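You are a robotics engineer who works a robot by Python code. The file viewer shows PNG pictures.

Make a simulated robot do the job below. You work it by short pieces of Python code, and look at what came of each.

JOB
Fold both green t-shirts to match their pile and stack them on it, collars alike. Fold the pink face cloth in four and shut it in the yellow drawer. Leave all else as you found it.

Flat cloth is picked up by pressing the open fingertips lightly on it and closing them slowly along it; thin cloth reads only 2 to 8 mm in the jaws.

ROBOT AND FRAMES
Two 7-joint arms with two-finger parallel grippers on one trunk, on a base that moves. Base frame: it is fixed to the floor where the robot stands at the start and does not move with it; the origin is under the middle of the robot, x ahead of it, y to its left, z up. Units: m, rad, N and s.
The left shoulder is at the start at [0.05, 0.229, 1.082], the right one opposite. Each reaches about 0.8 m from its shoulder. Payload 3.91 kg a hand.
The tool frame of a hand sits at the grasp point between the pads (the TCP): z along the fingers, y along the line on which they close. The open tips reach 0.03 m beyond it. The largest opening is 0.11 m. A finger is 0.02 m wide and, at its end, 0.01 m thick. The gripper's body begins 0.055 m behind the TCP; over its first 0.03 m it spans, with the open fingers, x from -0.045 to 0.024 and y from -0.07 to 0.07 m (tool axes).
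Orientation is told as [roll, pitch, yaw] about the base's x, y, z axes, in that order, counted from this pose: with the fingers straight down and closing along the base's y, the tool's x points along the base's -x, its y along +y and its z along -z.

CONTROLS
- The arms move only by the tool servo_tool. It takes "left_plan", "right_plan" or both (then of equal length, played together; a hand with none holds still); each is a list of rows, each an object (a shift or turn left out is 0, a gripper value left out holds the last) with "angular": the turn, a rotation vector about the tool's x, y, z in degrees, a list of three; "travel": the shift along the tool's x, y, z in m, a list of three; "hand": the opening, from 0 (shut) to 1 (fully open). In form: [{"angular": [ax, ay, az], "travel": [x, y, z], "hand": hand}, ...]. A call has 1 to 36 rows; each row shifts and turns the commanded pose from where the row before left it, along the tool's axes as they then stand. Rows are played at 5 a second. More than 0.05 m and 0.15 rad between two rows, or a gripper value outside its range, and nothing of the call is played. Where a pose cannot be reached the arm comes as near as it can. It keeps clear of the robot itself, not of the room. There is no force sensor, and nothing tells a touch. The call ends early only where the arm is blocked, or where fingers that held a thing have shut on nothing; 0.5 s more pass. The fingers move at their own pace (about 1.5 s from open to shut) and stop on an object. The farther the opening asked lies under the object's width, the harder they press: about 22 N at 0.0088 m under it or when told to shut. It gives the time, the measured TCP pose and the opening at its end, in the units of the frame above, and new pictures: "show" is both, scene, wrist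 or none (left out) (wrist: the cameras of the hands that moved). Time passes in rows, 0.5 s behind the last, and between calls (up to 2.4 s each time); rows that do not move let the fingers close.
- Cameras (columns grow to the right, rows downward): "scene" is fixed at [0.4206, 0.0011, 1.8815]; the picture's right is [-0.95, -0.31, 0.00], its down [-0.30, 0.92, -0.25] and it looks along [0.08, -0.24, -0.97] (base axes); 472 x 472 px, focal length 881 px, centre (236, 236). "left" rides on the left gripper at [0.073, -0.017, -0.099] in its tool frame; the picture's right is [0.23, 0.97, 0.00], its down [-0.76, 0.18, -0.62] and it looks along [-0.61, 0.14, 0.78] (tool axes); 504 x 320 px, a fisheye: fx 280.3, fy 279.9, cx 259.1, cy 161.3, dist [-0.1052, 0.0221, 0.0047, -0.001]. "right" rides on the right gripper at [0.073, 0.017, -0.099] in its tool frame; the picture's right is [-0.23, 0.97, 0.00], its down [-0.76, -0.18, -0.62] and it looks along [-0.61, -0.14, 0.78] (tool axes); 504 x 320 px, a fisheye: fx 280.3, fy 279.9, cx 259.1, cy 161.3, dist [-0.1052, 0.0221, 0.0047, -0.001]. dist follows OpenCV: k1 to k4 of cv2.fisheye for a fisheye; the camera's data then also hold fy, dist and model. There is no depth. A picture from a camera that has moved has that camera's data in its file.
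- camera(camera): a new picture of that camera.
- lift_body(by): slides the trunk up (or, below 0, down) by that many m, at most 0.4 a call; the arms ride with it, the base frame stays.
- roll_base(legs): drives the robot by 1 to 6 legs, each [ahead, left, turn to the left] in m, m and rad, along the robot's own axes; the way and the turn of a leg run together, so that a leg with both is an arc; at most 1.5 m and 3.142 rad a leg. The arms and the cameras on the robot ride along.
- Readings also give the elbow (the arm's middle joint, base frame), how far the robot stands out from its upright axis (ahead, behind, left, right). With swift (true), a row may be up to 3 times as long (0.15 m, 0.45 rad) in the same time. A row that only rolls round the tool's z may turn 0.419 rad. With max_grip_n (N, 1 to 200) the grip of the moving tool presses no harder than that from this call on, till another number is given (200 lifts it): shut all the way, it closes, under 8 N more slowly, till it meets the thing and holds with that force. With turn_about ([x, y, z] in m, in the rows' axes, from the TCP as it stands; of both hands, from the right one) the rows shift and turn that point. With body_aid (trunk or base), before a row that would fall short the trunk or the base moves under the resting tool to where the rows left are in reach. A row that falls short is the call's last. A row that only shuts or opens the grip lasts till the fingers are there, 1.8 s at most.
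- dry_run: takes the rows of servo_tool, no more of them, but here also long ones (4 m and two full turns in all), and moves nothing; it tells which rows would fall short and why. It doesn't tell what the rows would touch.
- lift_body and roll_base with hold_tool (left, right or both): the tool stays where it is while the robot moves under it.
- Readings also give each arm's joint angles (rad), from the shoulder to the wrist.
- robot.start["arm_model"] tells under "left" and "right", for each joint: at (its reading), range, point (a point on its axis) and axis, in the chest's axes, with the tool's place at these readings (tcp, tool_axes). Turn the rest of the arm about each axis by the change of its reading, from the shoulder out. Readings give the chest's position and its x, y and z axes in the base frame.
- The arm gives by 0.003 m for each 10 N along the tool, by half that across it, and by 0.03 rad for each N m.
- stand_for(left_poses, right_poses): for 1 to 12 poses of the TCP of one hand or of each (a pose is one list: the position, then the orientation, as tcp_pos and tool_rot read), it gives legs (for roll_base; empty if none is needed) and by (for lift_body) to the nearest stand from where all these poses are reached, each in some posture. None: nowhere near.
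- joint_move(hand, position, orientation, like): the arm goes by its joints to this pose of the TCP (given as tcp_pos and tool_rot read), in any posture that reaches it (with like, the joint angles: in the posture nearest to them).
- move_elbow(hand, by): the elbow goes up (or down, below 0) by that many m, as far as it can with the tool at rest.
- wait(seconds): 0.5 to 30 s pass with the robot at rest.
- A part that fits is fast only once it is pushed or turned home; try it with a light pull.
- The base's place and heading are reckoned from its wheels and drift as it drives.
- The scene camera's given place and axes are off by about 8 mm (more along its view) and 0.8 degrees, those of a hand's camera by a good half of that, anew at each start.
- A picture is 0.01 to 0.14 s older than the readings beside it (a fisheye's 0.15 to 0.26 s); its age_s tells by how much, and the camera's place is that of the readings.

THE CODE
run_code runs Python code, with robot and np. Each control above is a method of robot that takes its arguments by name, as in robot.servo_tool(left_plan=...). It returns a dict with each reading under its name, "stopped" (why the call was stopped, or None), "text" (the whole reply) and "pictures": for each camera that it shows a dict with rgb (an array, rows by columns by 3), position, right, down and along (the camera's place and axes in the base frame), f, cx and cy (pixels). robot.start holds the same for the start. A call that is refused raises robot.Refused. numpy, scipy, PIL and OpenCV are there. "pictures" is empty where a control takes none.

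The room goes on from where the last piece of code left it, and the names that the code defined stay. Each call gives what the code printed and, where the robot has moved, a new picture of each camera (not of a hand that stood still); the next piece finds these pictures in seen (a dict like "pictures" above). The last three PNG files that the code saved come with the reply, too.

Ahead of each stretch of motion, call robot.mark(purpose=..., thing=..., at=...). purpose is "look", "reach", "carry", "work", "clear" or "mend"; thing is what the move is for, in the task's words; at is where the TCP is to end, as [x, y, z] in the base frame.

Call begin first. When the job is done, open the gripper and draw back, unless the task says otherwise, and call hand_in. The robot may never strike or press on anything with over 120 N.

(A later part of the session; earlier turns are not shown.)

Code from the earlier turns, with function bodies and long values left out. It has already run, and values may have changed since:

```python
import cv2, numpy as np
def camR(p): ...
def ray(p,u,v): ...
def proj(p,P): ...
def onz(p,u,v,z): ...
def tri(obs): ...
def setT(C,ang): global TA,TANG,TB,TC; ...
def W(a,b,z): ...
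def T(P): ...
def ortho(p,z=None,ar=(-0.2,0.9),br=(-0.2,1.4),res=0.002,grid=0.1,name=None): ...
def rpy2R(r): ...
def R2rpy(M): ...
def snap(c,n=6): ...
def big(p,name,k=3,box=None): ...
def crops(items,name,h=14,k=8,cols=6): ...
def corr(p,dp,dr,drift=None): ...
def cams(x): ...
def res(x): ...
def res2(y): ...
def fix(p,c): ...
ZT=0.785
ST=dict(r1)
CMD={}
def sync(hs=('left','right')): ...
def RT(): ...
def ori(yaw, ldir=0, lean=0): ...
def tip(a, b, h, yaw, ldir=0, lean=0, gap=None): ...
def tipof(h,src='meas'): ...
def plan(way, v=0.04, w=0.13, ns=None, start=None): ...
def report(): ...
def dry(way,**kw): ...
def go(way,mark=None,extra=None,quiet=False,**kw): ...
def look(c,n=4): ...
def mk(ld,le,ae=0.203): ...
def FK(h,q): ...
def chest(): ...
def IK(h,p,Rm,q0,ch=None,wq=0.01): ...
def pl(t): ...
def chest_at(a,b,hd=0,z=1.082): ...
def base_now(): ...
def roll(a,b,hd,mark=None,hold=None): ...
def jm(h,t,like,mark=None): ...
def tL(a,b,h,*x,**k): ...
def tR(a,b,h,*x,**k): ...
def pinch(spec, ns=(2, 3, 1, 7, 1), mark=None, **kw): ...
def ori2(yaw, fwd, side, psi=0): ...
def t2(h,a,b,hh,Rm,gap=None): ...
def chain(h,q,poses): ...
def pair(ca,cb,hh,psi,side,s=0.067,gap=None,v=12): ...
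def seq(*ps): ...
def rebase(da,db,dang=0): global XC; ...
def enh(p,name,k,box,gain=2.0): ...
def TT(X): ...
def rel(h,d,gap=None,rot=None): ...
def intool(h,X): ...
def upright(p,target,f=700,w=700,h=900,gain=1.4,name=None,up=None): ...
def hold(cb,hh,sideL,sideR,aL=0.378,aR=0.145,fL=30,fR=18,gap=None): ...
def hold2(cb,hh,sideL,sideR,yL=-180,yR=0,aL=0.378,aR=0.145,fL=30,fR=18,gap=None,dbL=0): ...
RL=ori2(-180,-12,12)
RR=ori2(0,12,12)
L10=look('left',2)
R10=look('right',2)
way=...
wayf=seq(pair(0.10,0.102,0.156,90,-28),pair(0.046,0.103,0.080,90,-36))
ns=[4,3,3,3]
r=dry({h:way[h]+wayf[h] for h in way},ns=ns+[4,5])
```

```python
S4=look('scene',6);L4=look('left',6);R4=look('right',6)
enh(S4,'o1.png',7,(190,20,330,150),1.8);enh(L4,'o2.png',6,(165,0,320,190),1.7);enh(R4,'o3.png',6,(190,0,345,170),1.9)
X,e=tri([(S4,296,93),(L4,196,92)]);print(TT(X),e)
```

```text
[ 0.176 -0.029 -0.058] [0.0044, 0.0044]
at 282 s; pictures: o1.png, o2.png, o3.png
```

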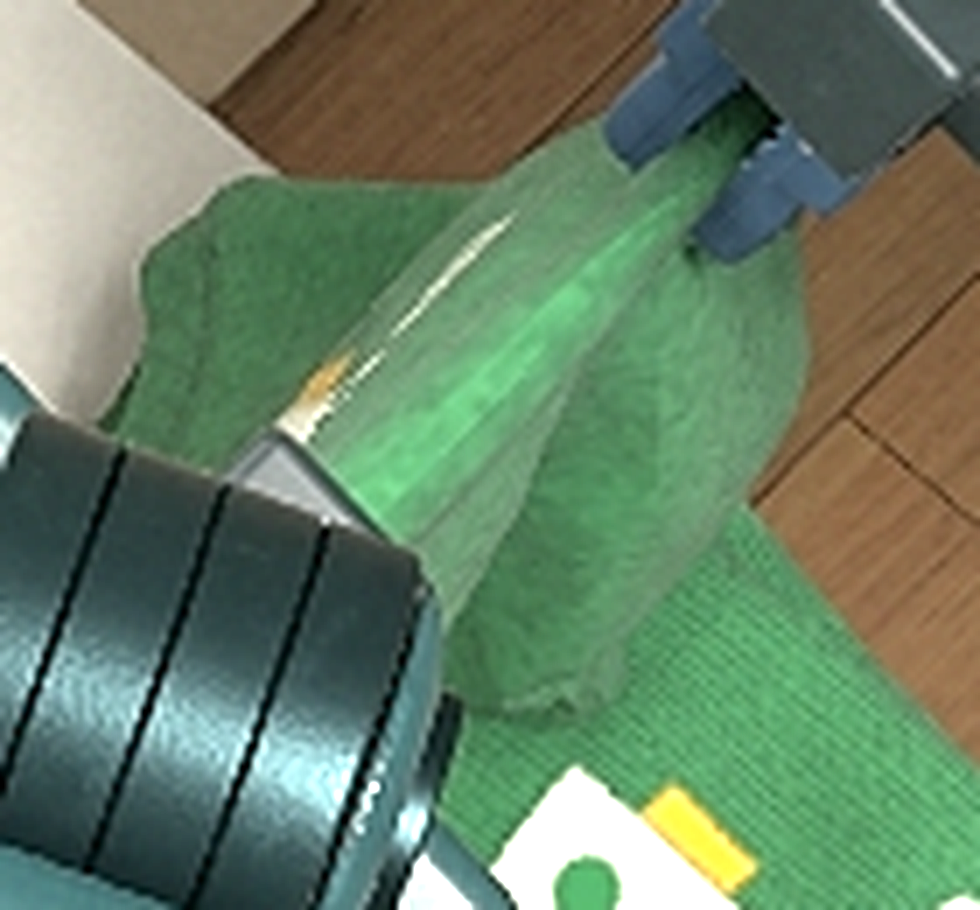

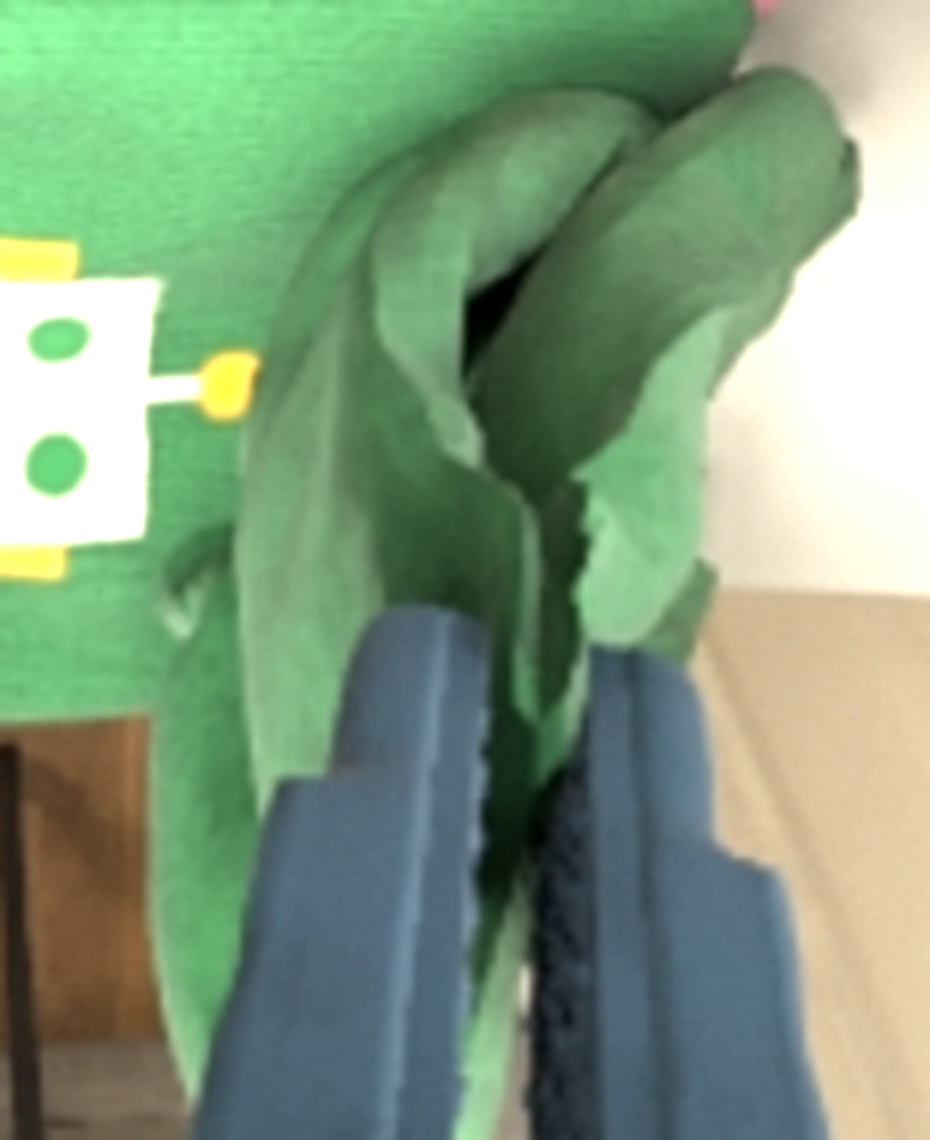

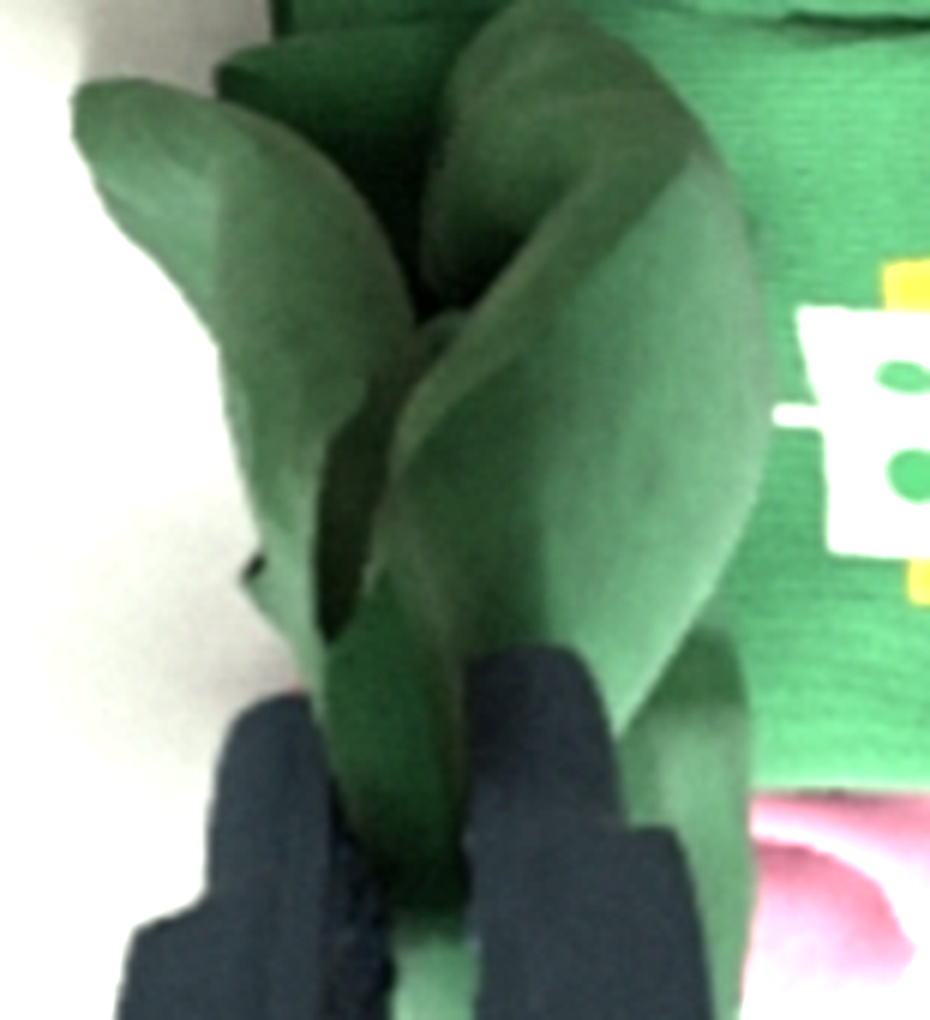

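```python
way=seq(pair(0.17,0.100,0.268,90,-30),pair(0.21,0.100,0.275,90,-48))
r=dry(way,ns=[3,4])
if 'every row' in r['text']:
    go(way,ns=[3,4],mark=('mend','hem of the second folded green t-shirt'))
    S4=look('scene',3);L4=look('left',3);R4=look('right',3);big(L4,'o2.png',2);big(R4,'o3.png',2);enh(S4,'o1.png',4,(120,0,380,200),1.8)
```

```text
7 rows: every row is in reach
7 rows
left tip [0.2104 0.1667 0.2752] cmd [0.21  0.167 0.275] roterr 0.005 gap 0.0065 q [2.304, 0.386, -2.068, 1.785, 1.36, -0.869, -0.099] elb [-0.08  0.47  1.27]
right tip [0.2106 0.0338 0.2676] cmd [0.21  0.033 0.268] roterr 0.008 gap 0.0084 q [1.789, 0.731, -1.468, 1.895, 1.119, -1.218, -0.422] elb [-0.08 -0.28  1.14]
t 283.5 stopped None base [-0.3601  0.1484] -0.6 chest z 1.0819
at 284 s; pictures: scene, right, left, o2.png, o3.png, o1.png
```

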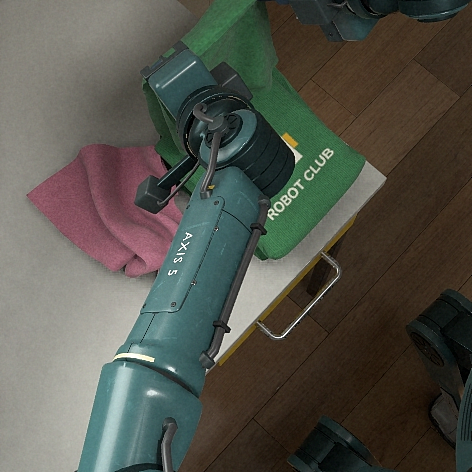

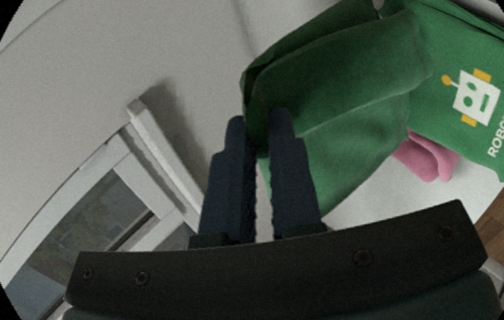

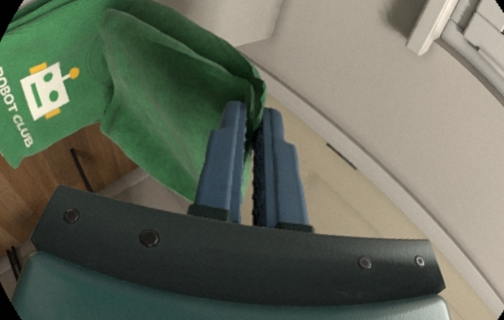

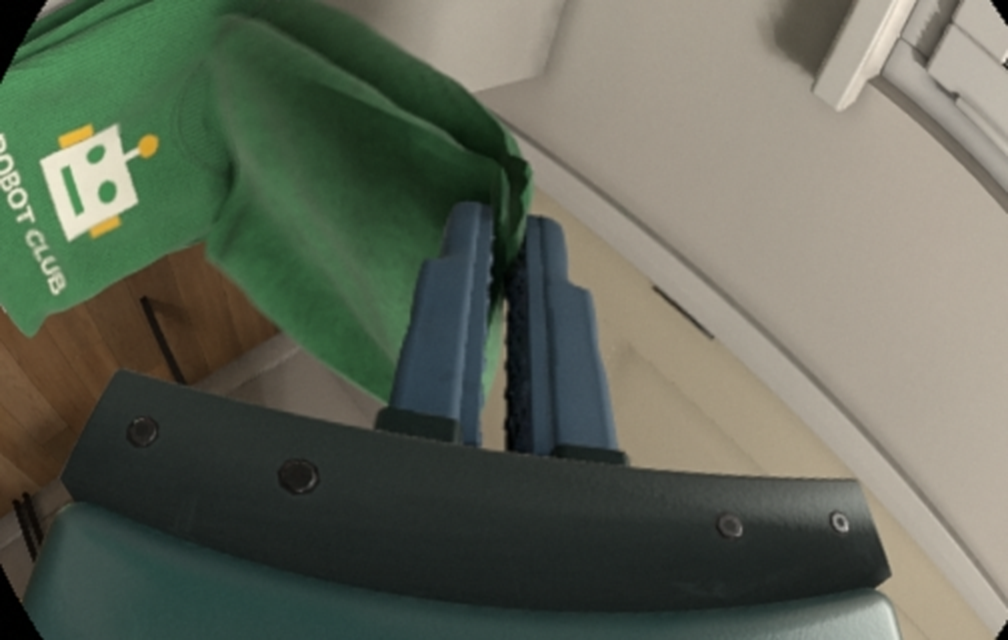

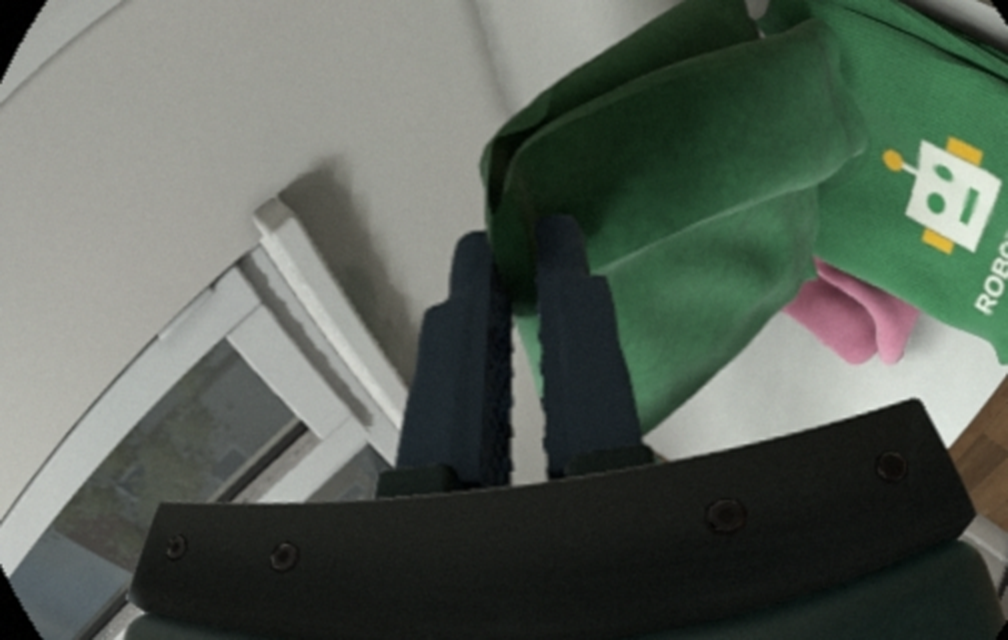

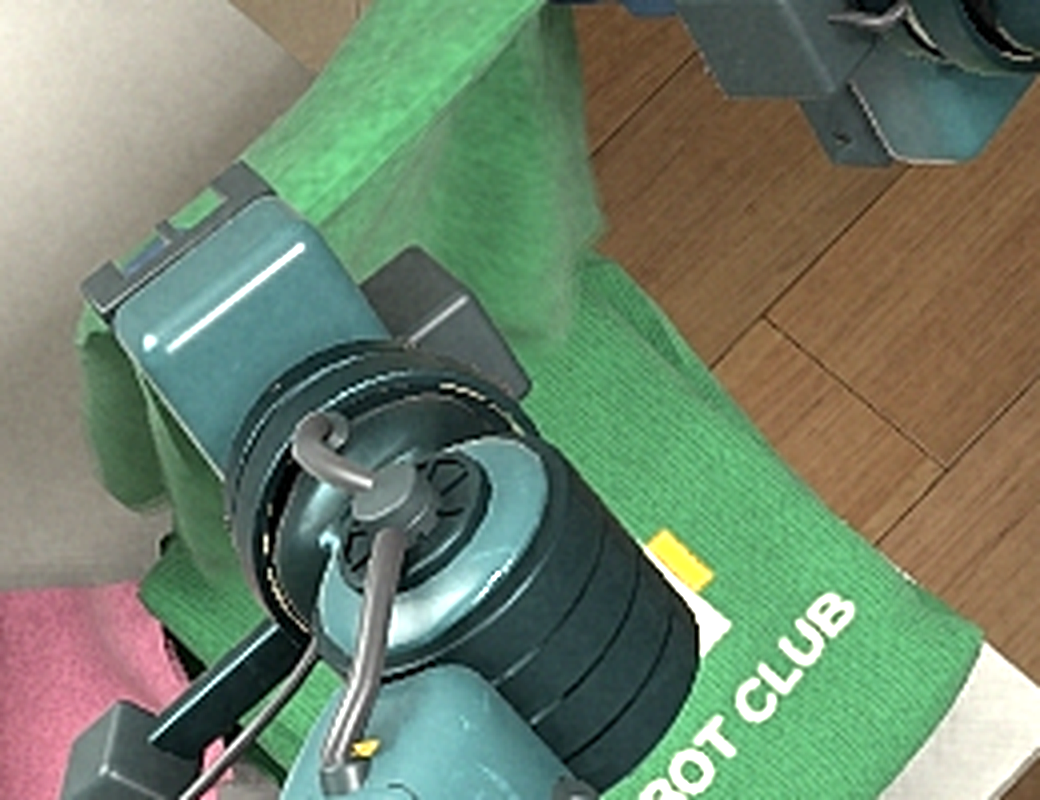

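```python
report()
ps=look('scene'); pl=look('left'); pr=look('right')
big(ps,'s.png') if False else None
import inspect
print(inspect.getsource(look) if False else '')
from PIL import Image
Image.fromarray(ps['rgb'].astype(np.uint8)).resize((944,944),Image.LANCZOS).save('s.png')
Image.fromarray(pl['rgb'].astype(np.uint8)).resize((1008,640),Image.LANCZOS).save('l.png')
Image.fromarray(pr['rgb'].astype(np.uint8)).resize((1008,640),Image.LANCZOS).save('r.png')
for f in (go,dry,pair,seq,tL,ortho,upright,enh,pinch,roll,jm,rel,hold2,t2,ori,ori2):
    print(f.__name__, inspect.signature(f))
```

```text
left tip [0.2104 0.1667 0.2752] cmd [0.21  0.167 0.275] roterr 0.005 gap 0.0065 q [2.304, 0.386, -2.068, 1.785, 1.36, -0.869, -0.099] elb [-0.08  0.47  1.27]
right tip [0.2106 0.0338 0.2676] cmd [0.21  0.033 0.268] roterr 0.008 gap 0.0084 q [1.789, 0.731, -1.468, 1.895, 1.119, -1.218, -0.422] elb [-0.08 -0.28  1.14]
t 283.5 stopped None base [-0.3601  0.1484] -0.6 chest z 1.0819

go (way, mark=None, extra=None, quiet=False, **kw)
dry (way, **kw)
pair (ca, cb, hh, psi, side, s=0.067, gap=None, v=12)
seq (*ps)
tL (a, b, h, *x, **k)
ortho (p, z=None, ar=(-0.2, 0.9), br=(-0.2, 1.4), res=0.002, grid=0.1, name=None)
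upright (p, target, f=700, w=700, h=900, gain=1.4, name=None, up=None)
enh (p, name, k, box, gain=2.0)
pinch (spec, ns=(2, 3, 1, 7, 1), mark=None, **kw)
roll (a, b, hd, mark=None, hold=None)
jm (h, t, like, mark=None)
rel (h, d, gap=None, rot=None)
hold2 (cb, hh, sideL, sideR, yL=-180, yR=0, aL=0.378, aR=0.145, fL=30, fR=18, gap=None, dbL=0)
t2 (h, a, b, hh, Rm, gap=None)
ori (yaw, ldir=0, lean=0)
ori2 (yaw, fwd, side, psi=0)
at 287 s; pictures: s.png, l.png, r.png
```

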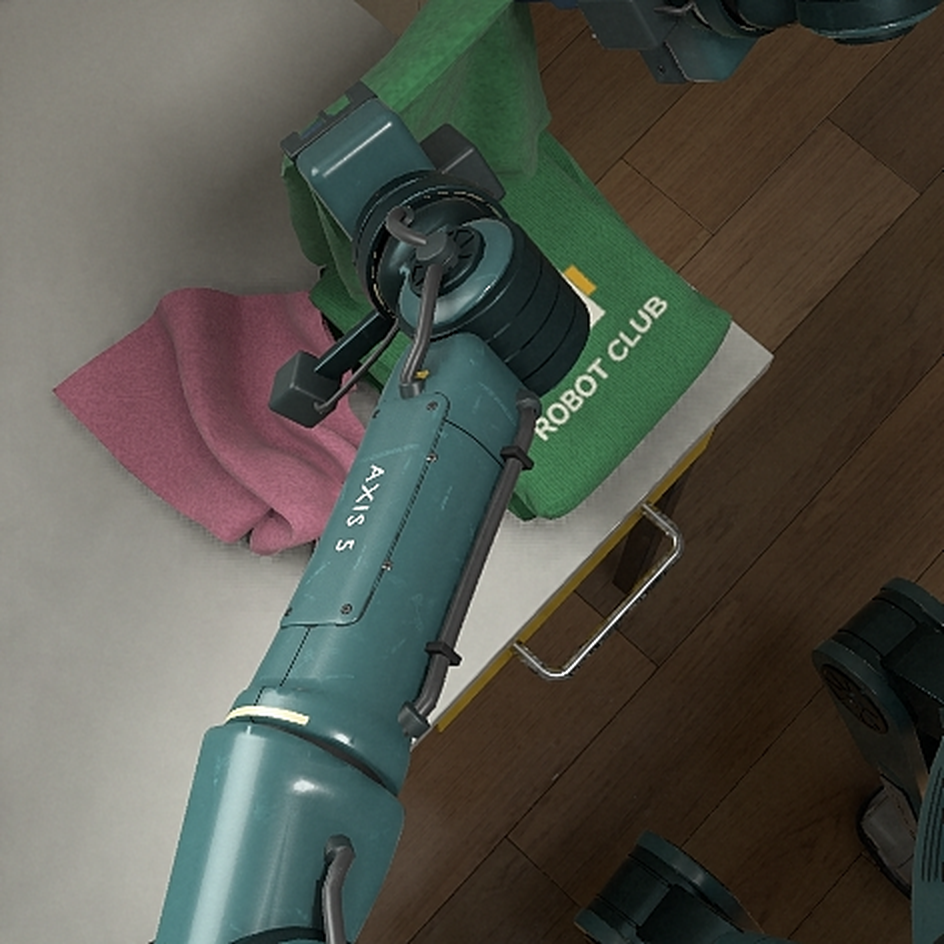

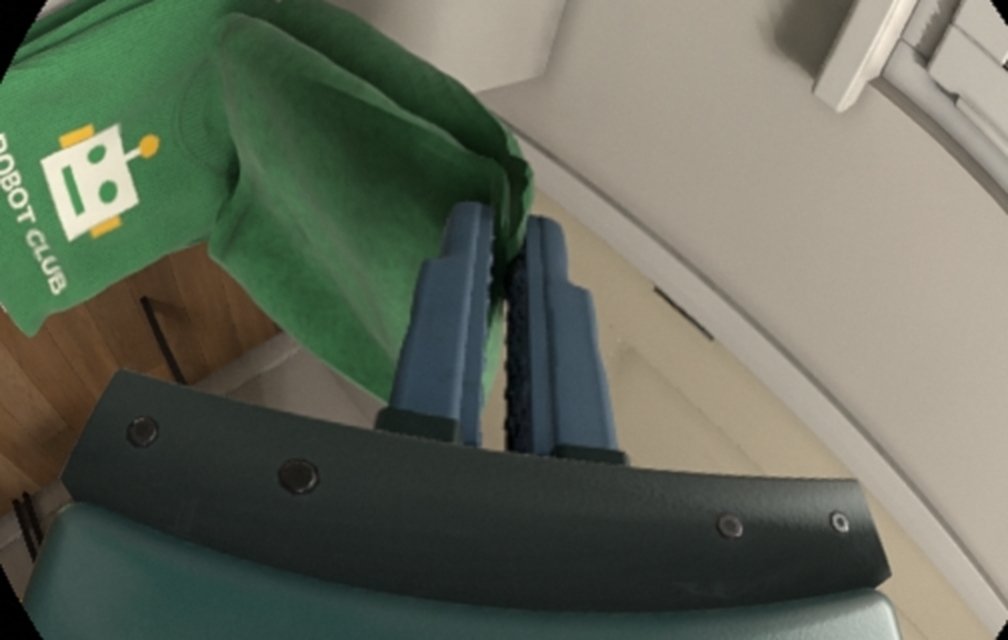

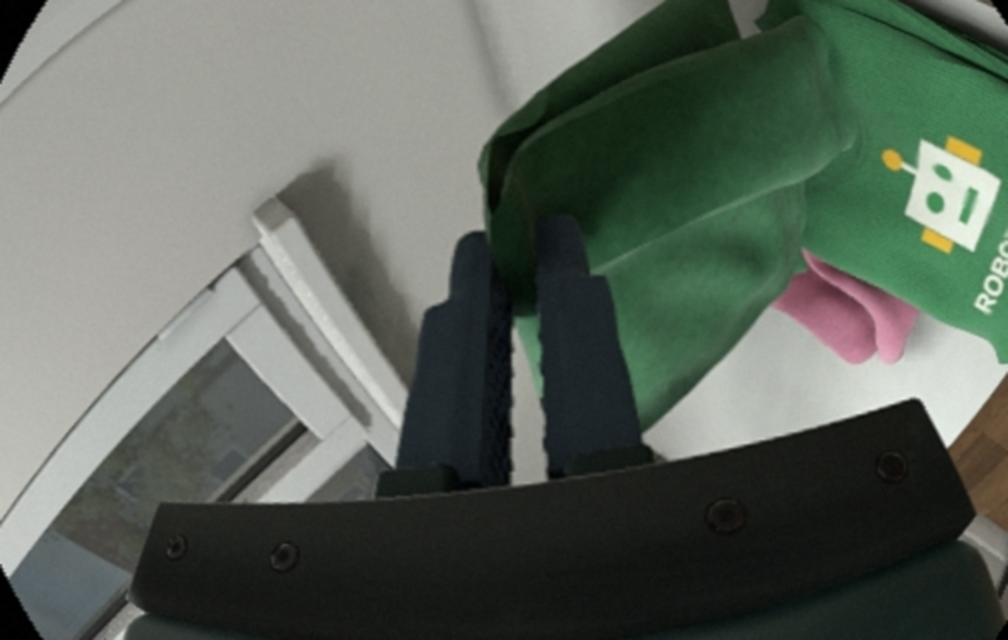

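```python
tg=W(0.21,0.10,ZT+0.10)
ul=upright(pl,tg,f=800,w=900,h=900,name='ul.png')
ur=upright(pr,tg,f=800,w=900,h=900,name='ur.png')
print(TT(pl['position']),TT(pr['position']))
print(type(ul))
```

```text
[0.12  0.264 0.34 ] [ 0.12  -0.066  0.326]
<class 'dict'>
at 287 s; pictures: ul.png, ur.png
```

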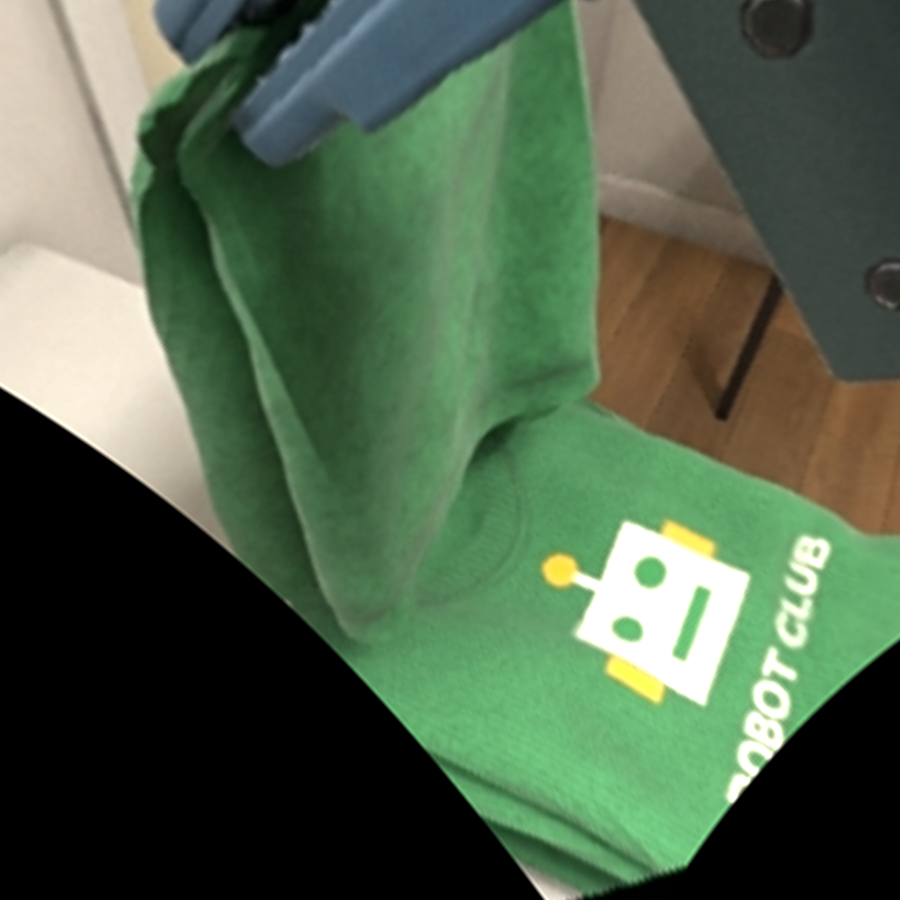

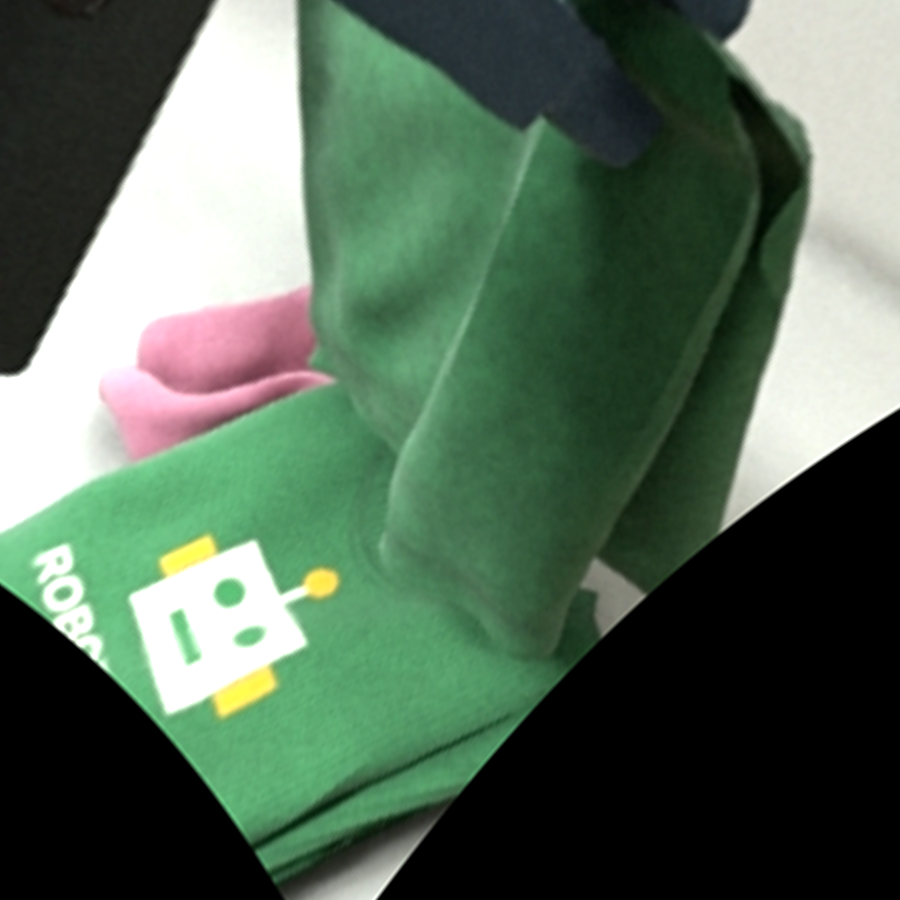

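```python
way=seq(pair(0.258,0.100,0.274,90,-48),pair(0.240,0.100,0.256,90,-48),pair(0.195,0.100,0.238,90,-46),pair(0.160,0.100,0.214,90,-43))
ns=[5,3,5,4]
r=dry(way,ns=ns); print(r['text'][:300])
if 'every row' in r['text']:
    go(way,ns=ns,mark=('carry','green t-shirt'))
    ps=look('scene'); pl=look('left'); pr=look('right')
    tg=W(0.19,0.10,ZT+0.09)
    ul=upright(pl,tg,f=700,w=900,h=900,name='ul.png')
    ur=upright(pr,tg,f=700,w=900,h=900,name='ur.png')
```

```text
17 rows: every row is in reach
every row is in reach
17 rows
left tip [0.1605 0.1676 0.2138] cmd [0.16  0.167 0.214] roterr 0.004 gap 0.0065 q [2.267, 0.405, -2.096, 1.976, 1.26, -0.895, 0.108] elb [-0.08  0.48  1.26]
right tip [0.1604 0.0338 0.2061] cmd [0.16  0.033 0.207] roterr 0.003 gap 0.0084 q [1.714, 0.796, -1.503, 2.082, 1.082, -1.253, -0.29] elb [-0.09 -0.29  1.12]
t 291.5 stopped None base [-0.3601  0.1484] -0.6 chest z 1.082
at 292 s; pictures: scene, right, left, ul.png, ur.png
```

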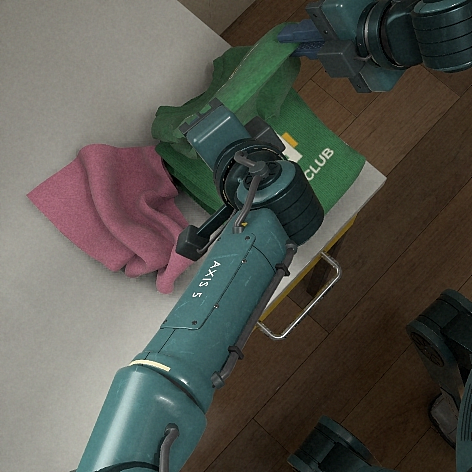

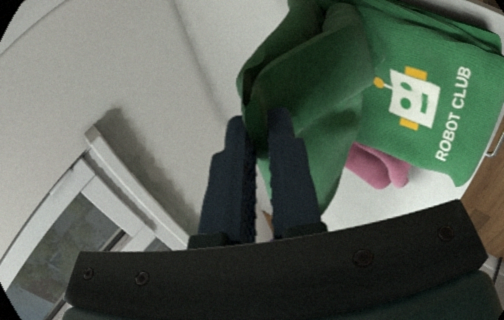

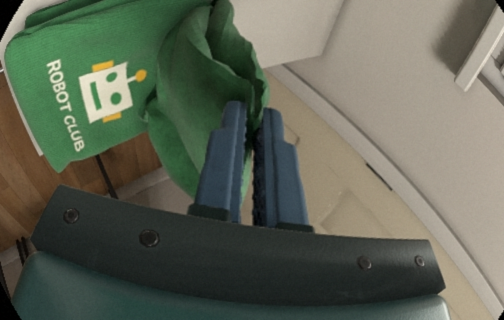

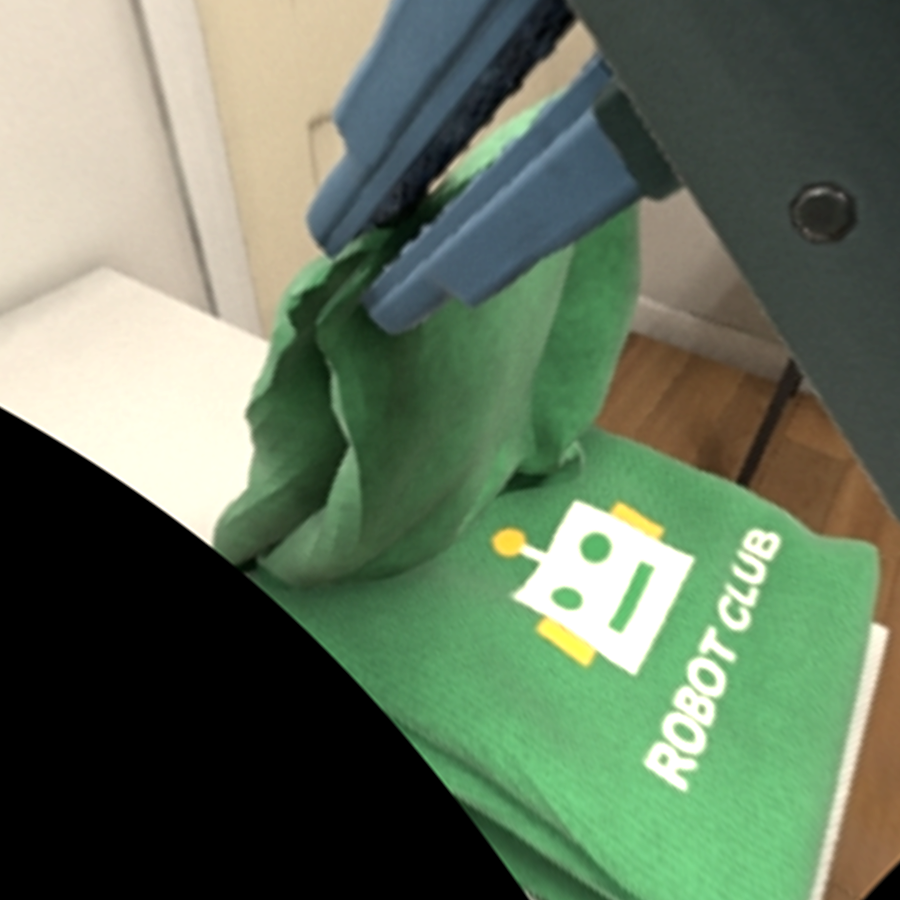

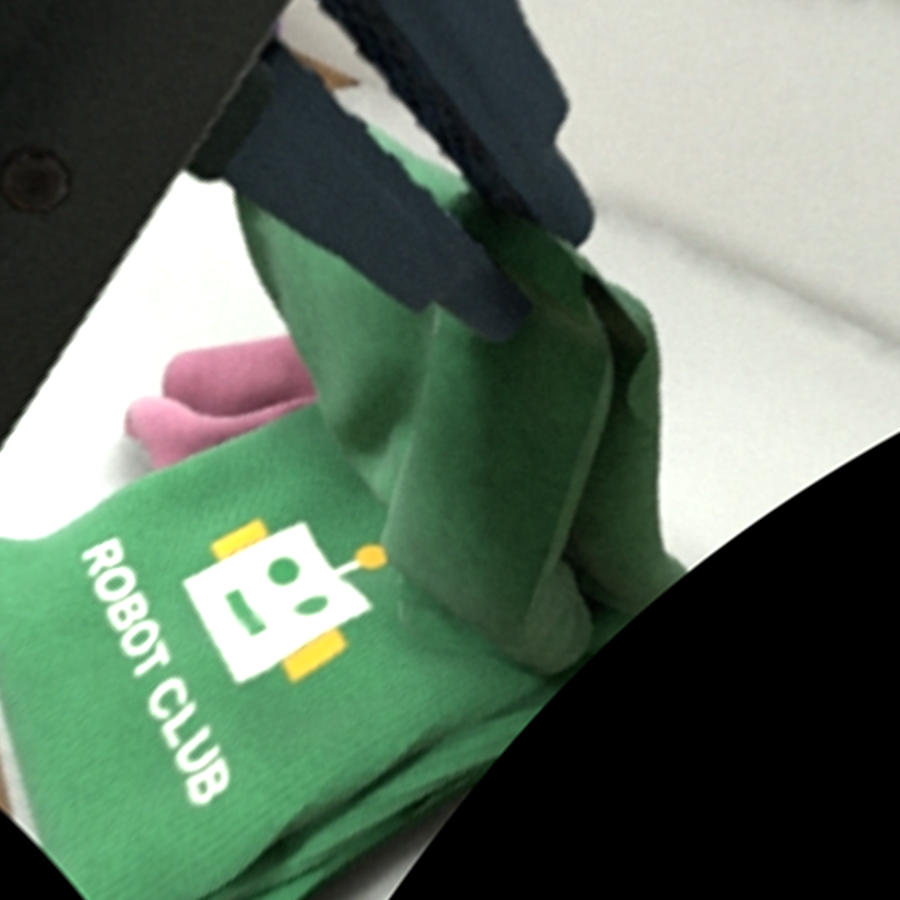

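```python
pl=look('left',6); pr=look('right',6)
tg=W(0.18,0.06,ZT+0.07)
ul=upright(pl,tg,f=1600,w=900,h=900,name='ul.png',gain=1.8)
ur=upright(pr,tg,f=1300,w=900,h=900,name='ur.png',gain=2.2)
o=ortho(look('scene'),z=ZT+0.06,ar=(-0.05,0.35),br=(-0.05,0.35),res=0.0005,grid=0.05,name='o.png')
```

```text
at 292 s; pictures: ul.png, ur.png, o.png
```

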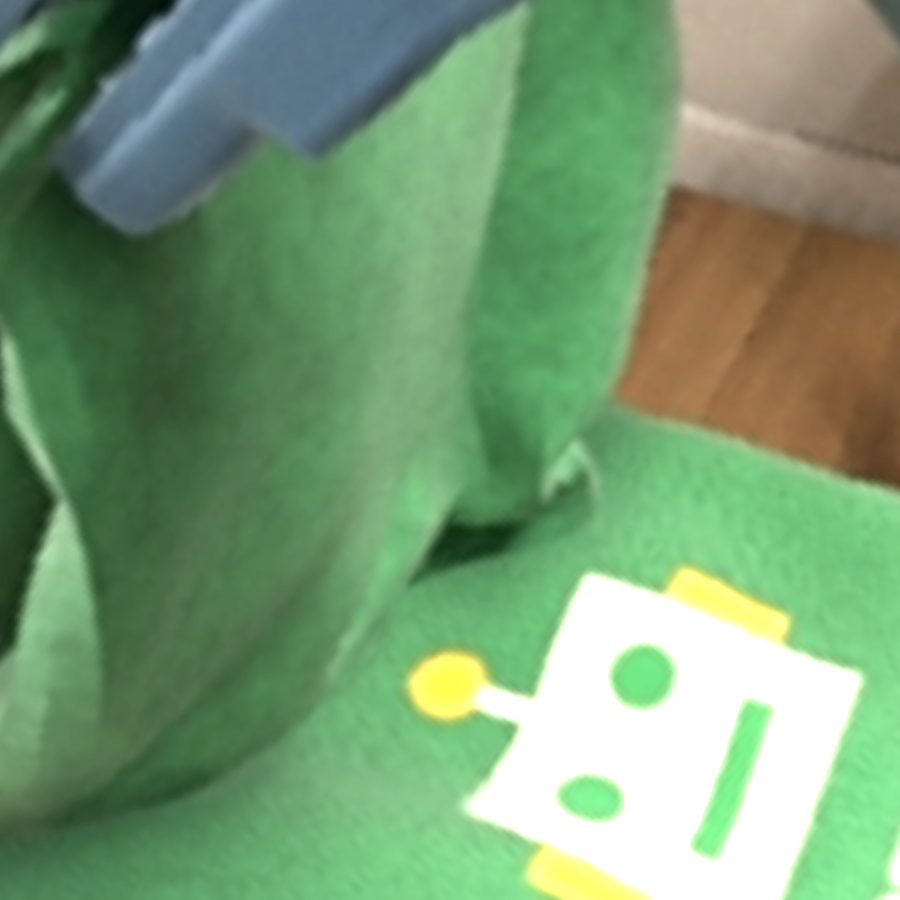

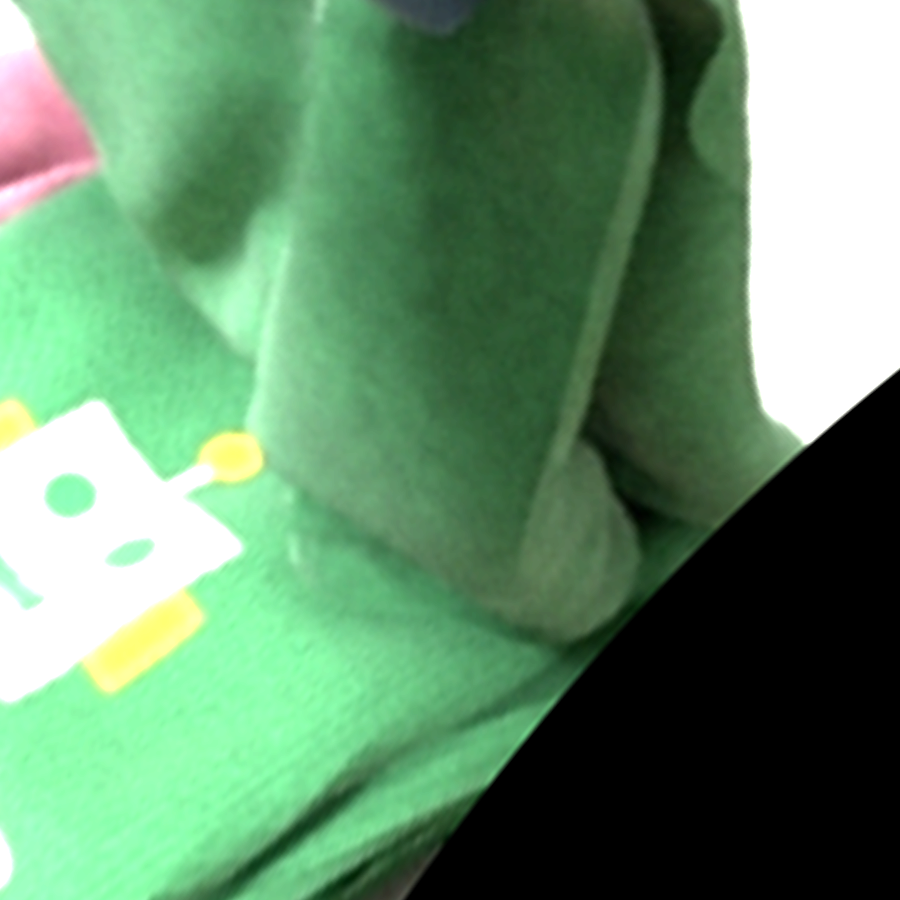

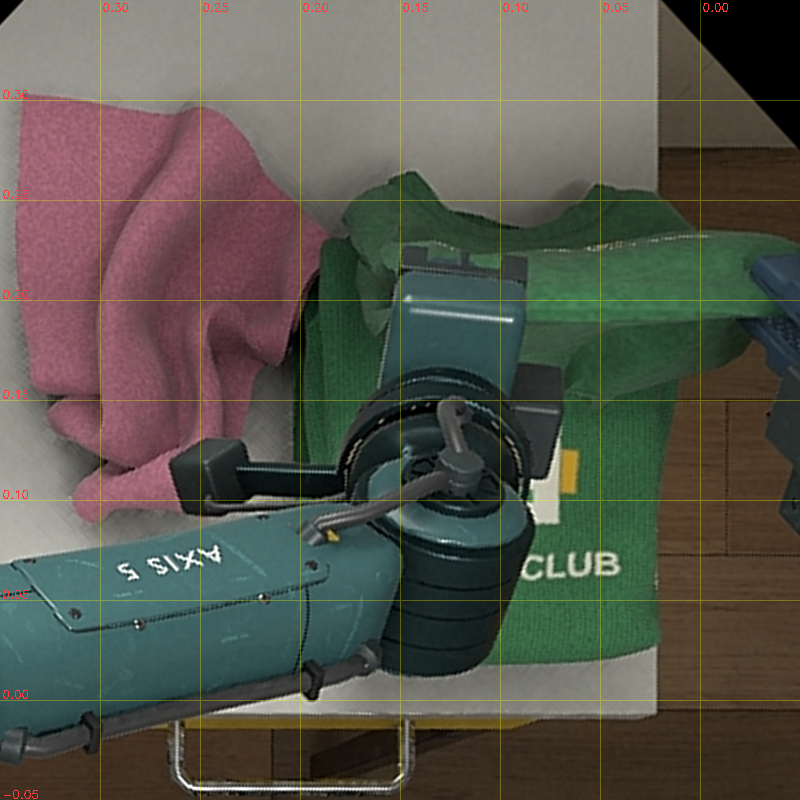

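```python
def fake(pos,tg,f,w=900,h=900):
    pos=np.array(pos);al=np.array(tg)-pos;al/=np.linalg.norm(al)
    rt=np.cross(al,[0,0,1]);rt/=np.linalg.norm(rt);dn=np.cross(al,rt)
    return dict(position=pos,right=rt,down=dn,along=al,f=f,cx=w/2,cy=h/2)
print({k:(v if k!='rgb' else None) for k,v in ul.items()})
def Wh(a,b,h): return W(a,b,ZT+h)
L0=fake(Wh(0.12,0.264,0.34),Wh(0.21,0.10,0.10),800);R0=fake(Wh(0.12,-0.066,0.326),Wh(0.21,0.10,0.10),800)
def tr(*a):
    x=tri(list(a)); 
    X=x[0] if isinstance(x,tuple) else x
    print(TT(X), x[1:] if isinstance(x,tuple) else '')
print('before: ball, ridge tip')
tr((L0,560,570),(R0,322,582)); tr((L0,598,380),(R0,382,548))
print('before right corner'); print(TT(onz(R0,555,655,ZT+0.06)),TT(onz(R0,555,655,ZT+0.075)))
print('before left corner'); print(TT(onz(L0,355,640,ZT+0.06)),TT(onz(L0,355,640,ZT+0.075)))
print('now: ball, foot tip, foot top')
tr((ul,448,686),(ur,230,458)); tr((ul,598,500),(ur,295,560)); tr((ul,578,442),(ur,288,490)); tr((ul,612,398),(ur,250,420))
```

```text
{'rgb': None, 'position': array([ 0.5536, -0.2018,  1.0713]), 'right': array([-0.9992, -0.0392,  0.    ]), 'down': array([-0.0269,  0.686 , -0.7271]), 'along': array([ 0.0285, -0.7265, -0.6866]), 'f': 1600, 'cx': 450.0, 'cy': 450.0}
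before: ball, ridge tip
[0.156 0.1   0.052] ([0.0029, 0.0029],)
[0.167 0.06  0.122] ([0.0022, 0.0022],)
before right corner
[0.213 0.028 0.06 ] [0.208 0.022 0.075]
before left corner
[0.213 0.169 0.06 ] [0.208 0.174 0.075]
now: ball, foot tip, foot top
[0.155 0.101 0.052] ([0.0043, 0.0043],)
[0.145 0.06  0.069] ([0.0038, 0.0038],)
[0.148 0.063 0.085] ([0.0042, 0.0042],)
[0.143 0.067 0.103] ([0.002, 0.002],)
at 292 s; pictures: none, as the robot has not moved
```

```python
ps=look('scene',8)
print('earlier ridge'); tr((ps,267.5,87.5),(R0,382,548)); tr((ps,267.5,87.5),(L0,598,380))
print('earlier right corner'); tr((ps,275,56),(R0,555,655)); tr((ps,270,66),(R0,555,655))
for X in [(0.145,0.06,0.069),(0.148,0.063,0.085),(0.143,0.067,0.103)]:
    print(proj(ps,Wh(*X)))
enh(ps,'e.png',8,(200,10,320,140),gain=2.2)
enh(pr,'e2.png',7,(270,0,400,130),gain=2.5)
enh(pl,'e3.png',7,(120,0,260,150),gain=2.0)
```

```text
earlier ridge
[0.163 0.056 0.127] ([0.0007, 0.0007],)
[0.17 0.05 0.11] ([0.0024, 0.0024],)
earlier right corner
[0.193 0.011 0.106] ([0.0036, 0.0036],)
[0.197 0.018 0.088] ([0.0062, 0.0062],)
[274.503  117.9183]
[271.4994 113.0051]
[272.8178 112.0525]
at 292 s; pictures: e.png, e2.png, e3.png
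```

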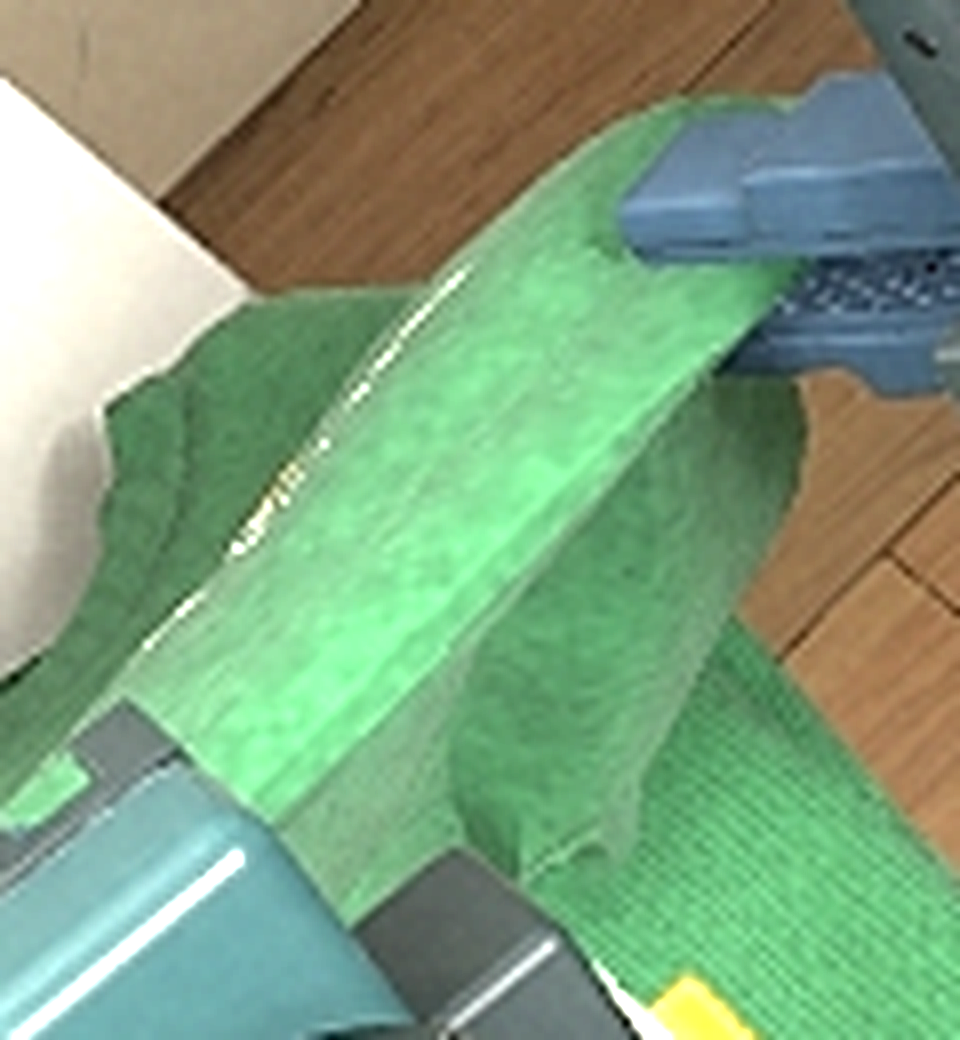

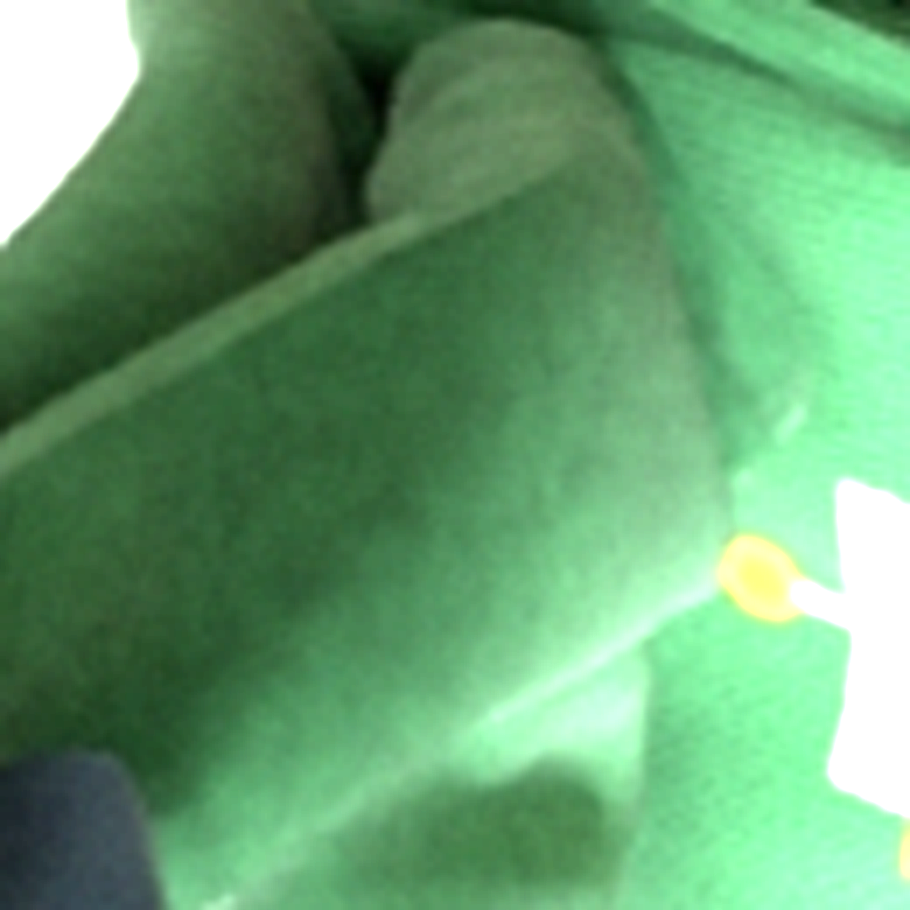

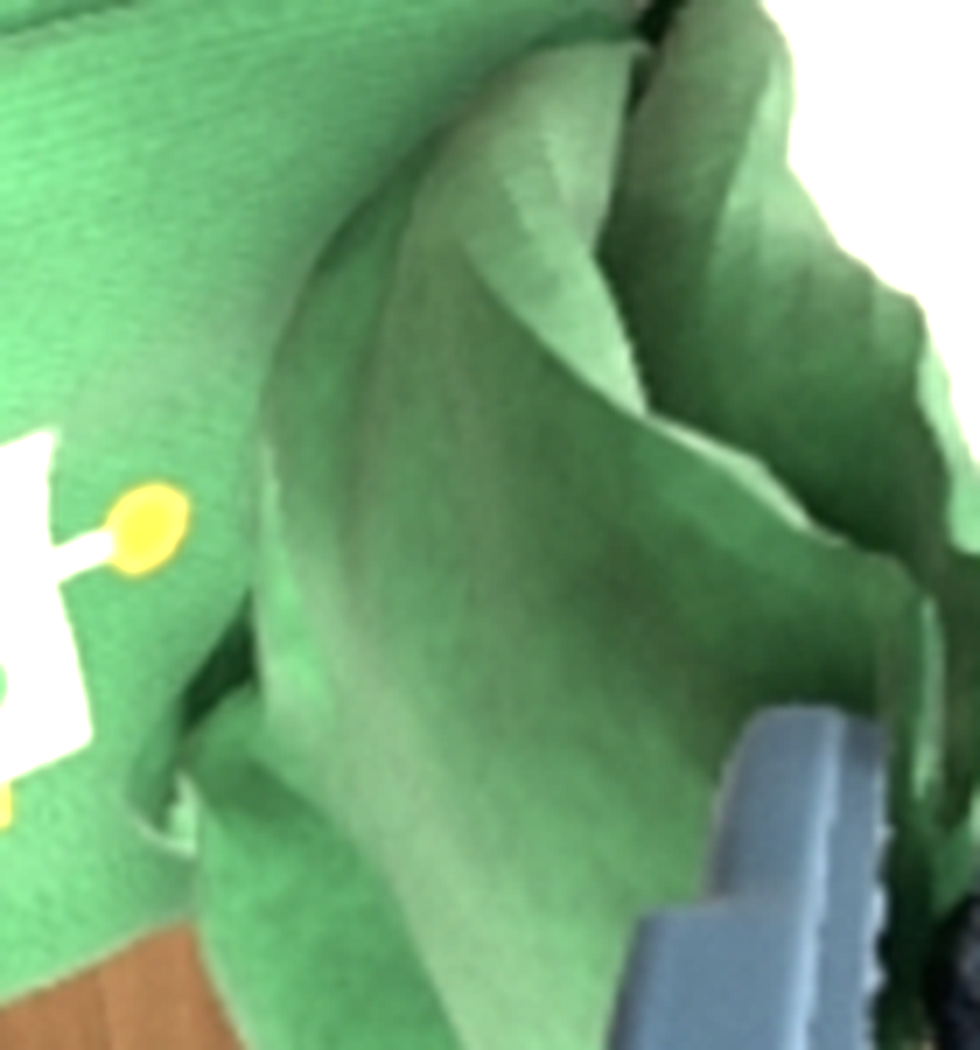

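```python
way=seq(pair(0.122,0.101,0.196,90,-41),pair(0.085,0.102,0.155,90,-38),pair(0.060,0.103,0.115,90,-37),pair(0.046,0.103,0.082,90,-36))
ns=[4,4,3,3]
r=dry(way,ns=ns); print(r['text'][:300])
if 'every row' in r['text']:
    go(way,ns=ns,mark=('carry','green t-shirt'))
    ps=look('scene'); pl=look('left'); pr=look('right')
    tg=W(0.13,0.10,ZT+0.065)
    ul=upright(pl,tg,f=600,w=900,h=700,name='ul.png')
    ur=upright(pr,tg,f=600,w=900,h=700,name='ur.png')
    o=ortho(ps,z=0.86,ar=(-0.05,0.35),br=(-0.05,0.35),res=0.0005,grid=0.05,name='o.png')
```

```text
Traceback (most recent call last):
  File "code108", line 1, in <module>
    way=seq(pair(0.122,0.101,0.196,90,-41),pair(0.085,0.102,0.155,90,-38),pair(0.060,0.103,0.115,90,-37),pair(0.046,0.103,0.082,90,-36))
            ~~~~^^^^^^^^^^^^^^^^^^^^^^^^^^
  File "code42", line 4, in pair
    return {'left':t2('left',ca+s*u[0],cb+s*u[1],hh,ori2(-180,-v,side,psi),gap),'right':t2('right',ca-s*u[0],cb-s*u[1],hh,ori2(0,v,side,psi),gap)}
                                                    ~~~~^^^^^^^^^^^^^^^^^^
  File "code39", line 5, in ori2
    return RT()@r([0,0,psi])@r([side,0,0])@r([0,-fwd,0])@r([0,0,yaw])@R0
           ~~~~~~~~~~~~~~~~~~~~~~~~~~~~~~~~~~~~~~~~~~~~~~~~~~~~~~~~~~^~~
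ValueError: matmul: Input operand 1 does not have enough dimensions (has 0, gufunc core with signature (n?,k),(k,m?)->(n?,m?) requires 1)
at 292 s; pictures: none, as the robot has not moved
```

```python
R0=np.diag([-1.,1.,-1.])
p=pair(0.160,0.100,0.214,90,-43)
ok=True
for h in ('left','right'):
    print(np.abs(p[h][0]-CMD[h][0]).max(), np.abs(p[h][1]-CMD[h][1]).max())
    ok&=np.abs(p[h][0]-CMD[h][0]).max()<0.002 and np.abs(p[h][1]-CMD[h][1]).max()<0.01
import types
used=set()
for k,v in list(globals().items()):
    if isinstance(v,types.FunctionType):
        used|={n for n in v.__code__.co_names if n in globals() and not isinstance(globals()[n],(types.FunctionType,types.ModuleType))}
print(sorted(used)); print(ok)
```

```text
5.551115123125783e-17 1.1102230246251565e-16
1.1102230246251565e-16 3.608224830031759e-16
['AM', 'CMD', 'DZ', 'L0', 'L1', 'OB', 'PchipInterpolator', 'R0', 'R0p', 'R1', 'Rot', 'S0', 'ST', 'Slerp', 'TA', 'TANG', 'TB', 'TC', 'XC', 'ZT', 'names', 'r1', 'robot', 'x']
True
at 292 s; pictures: none, as the robot has not moved
```

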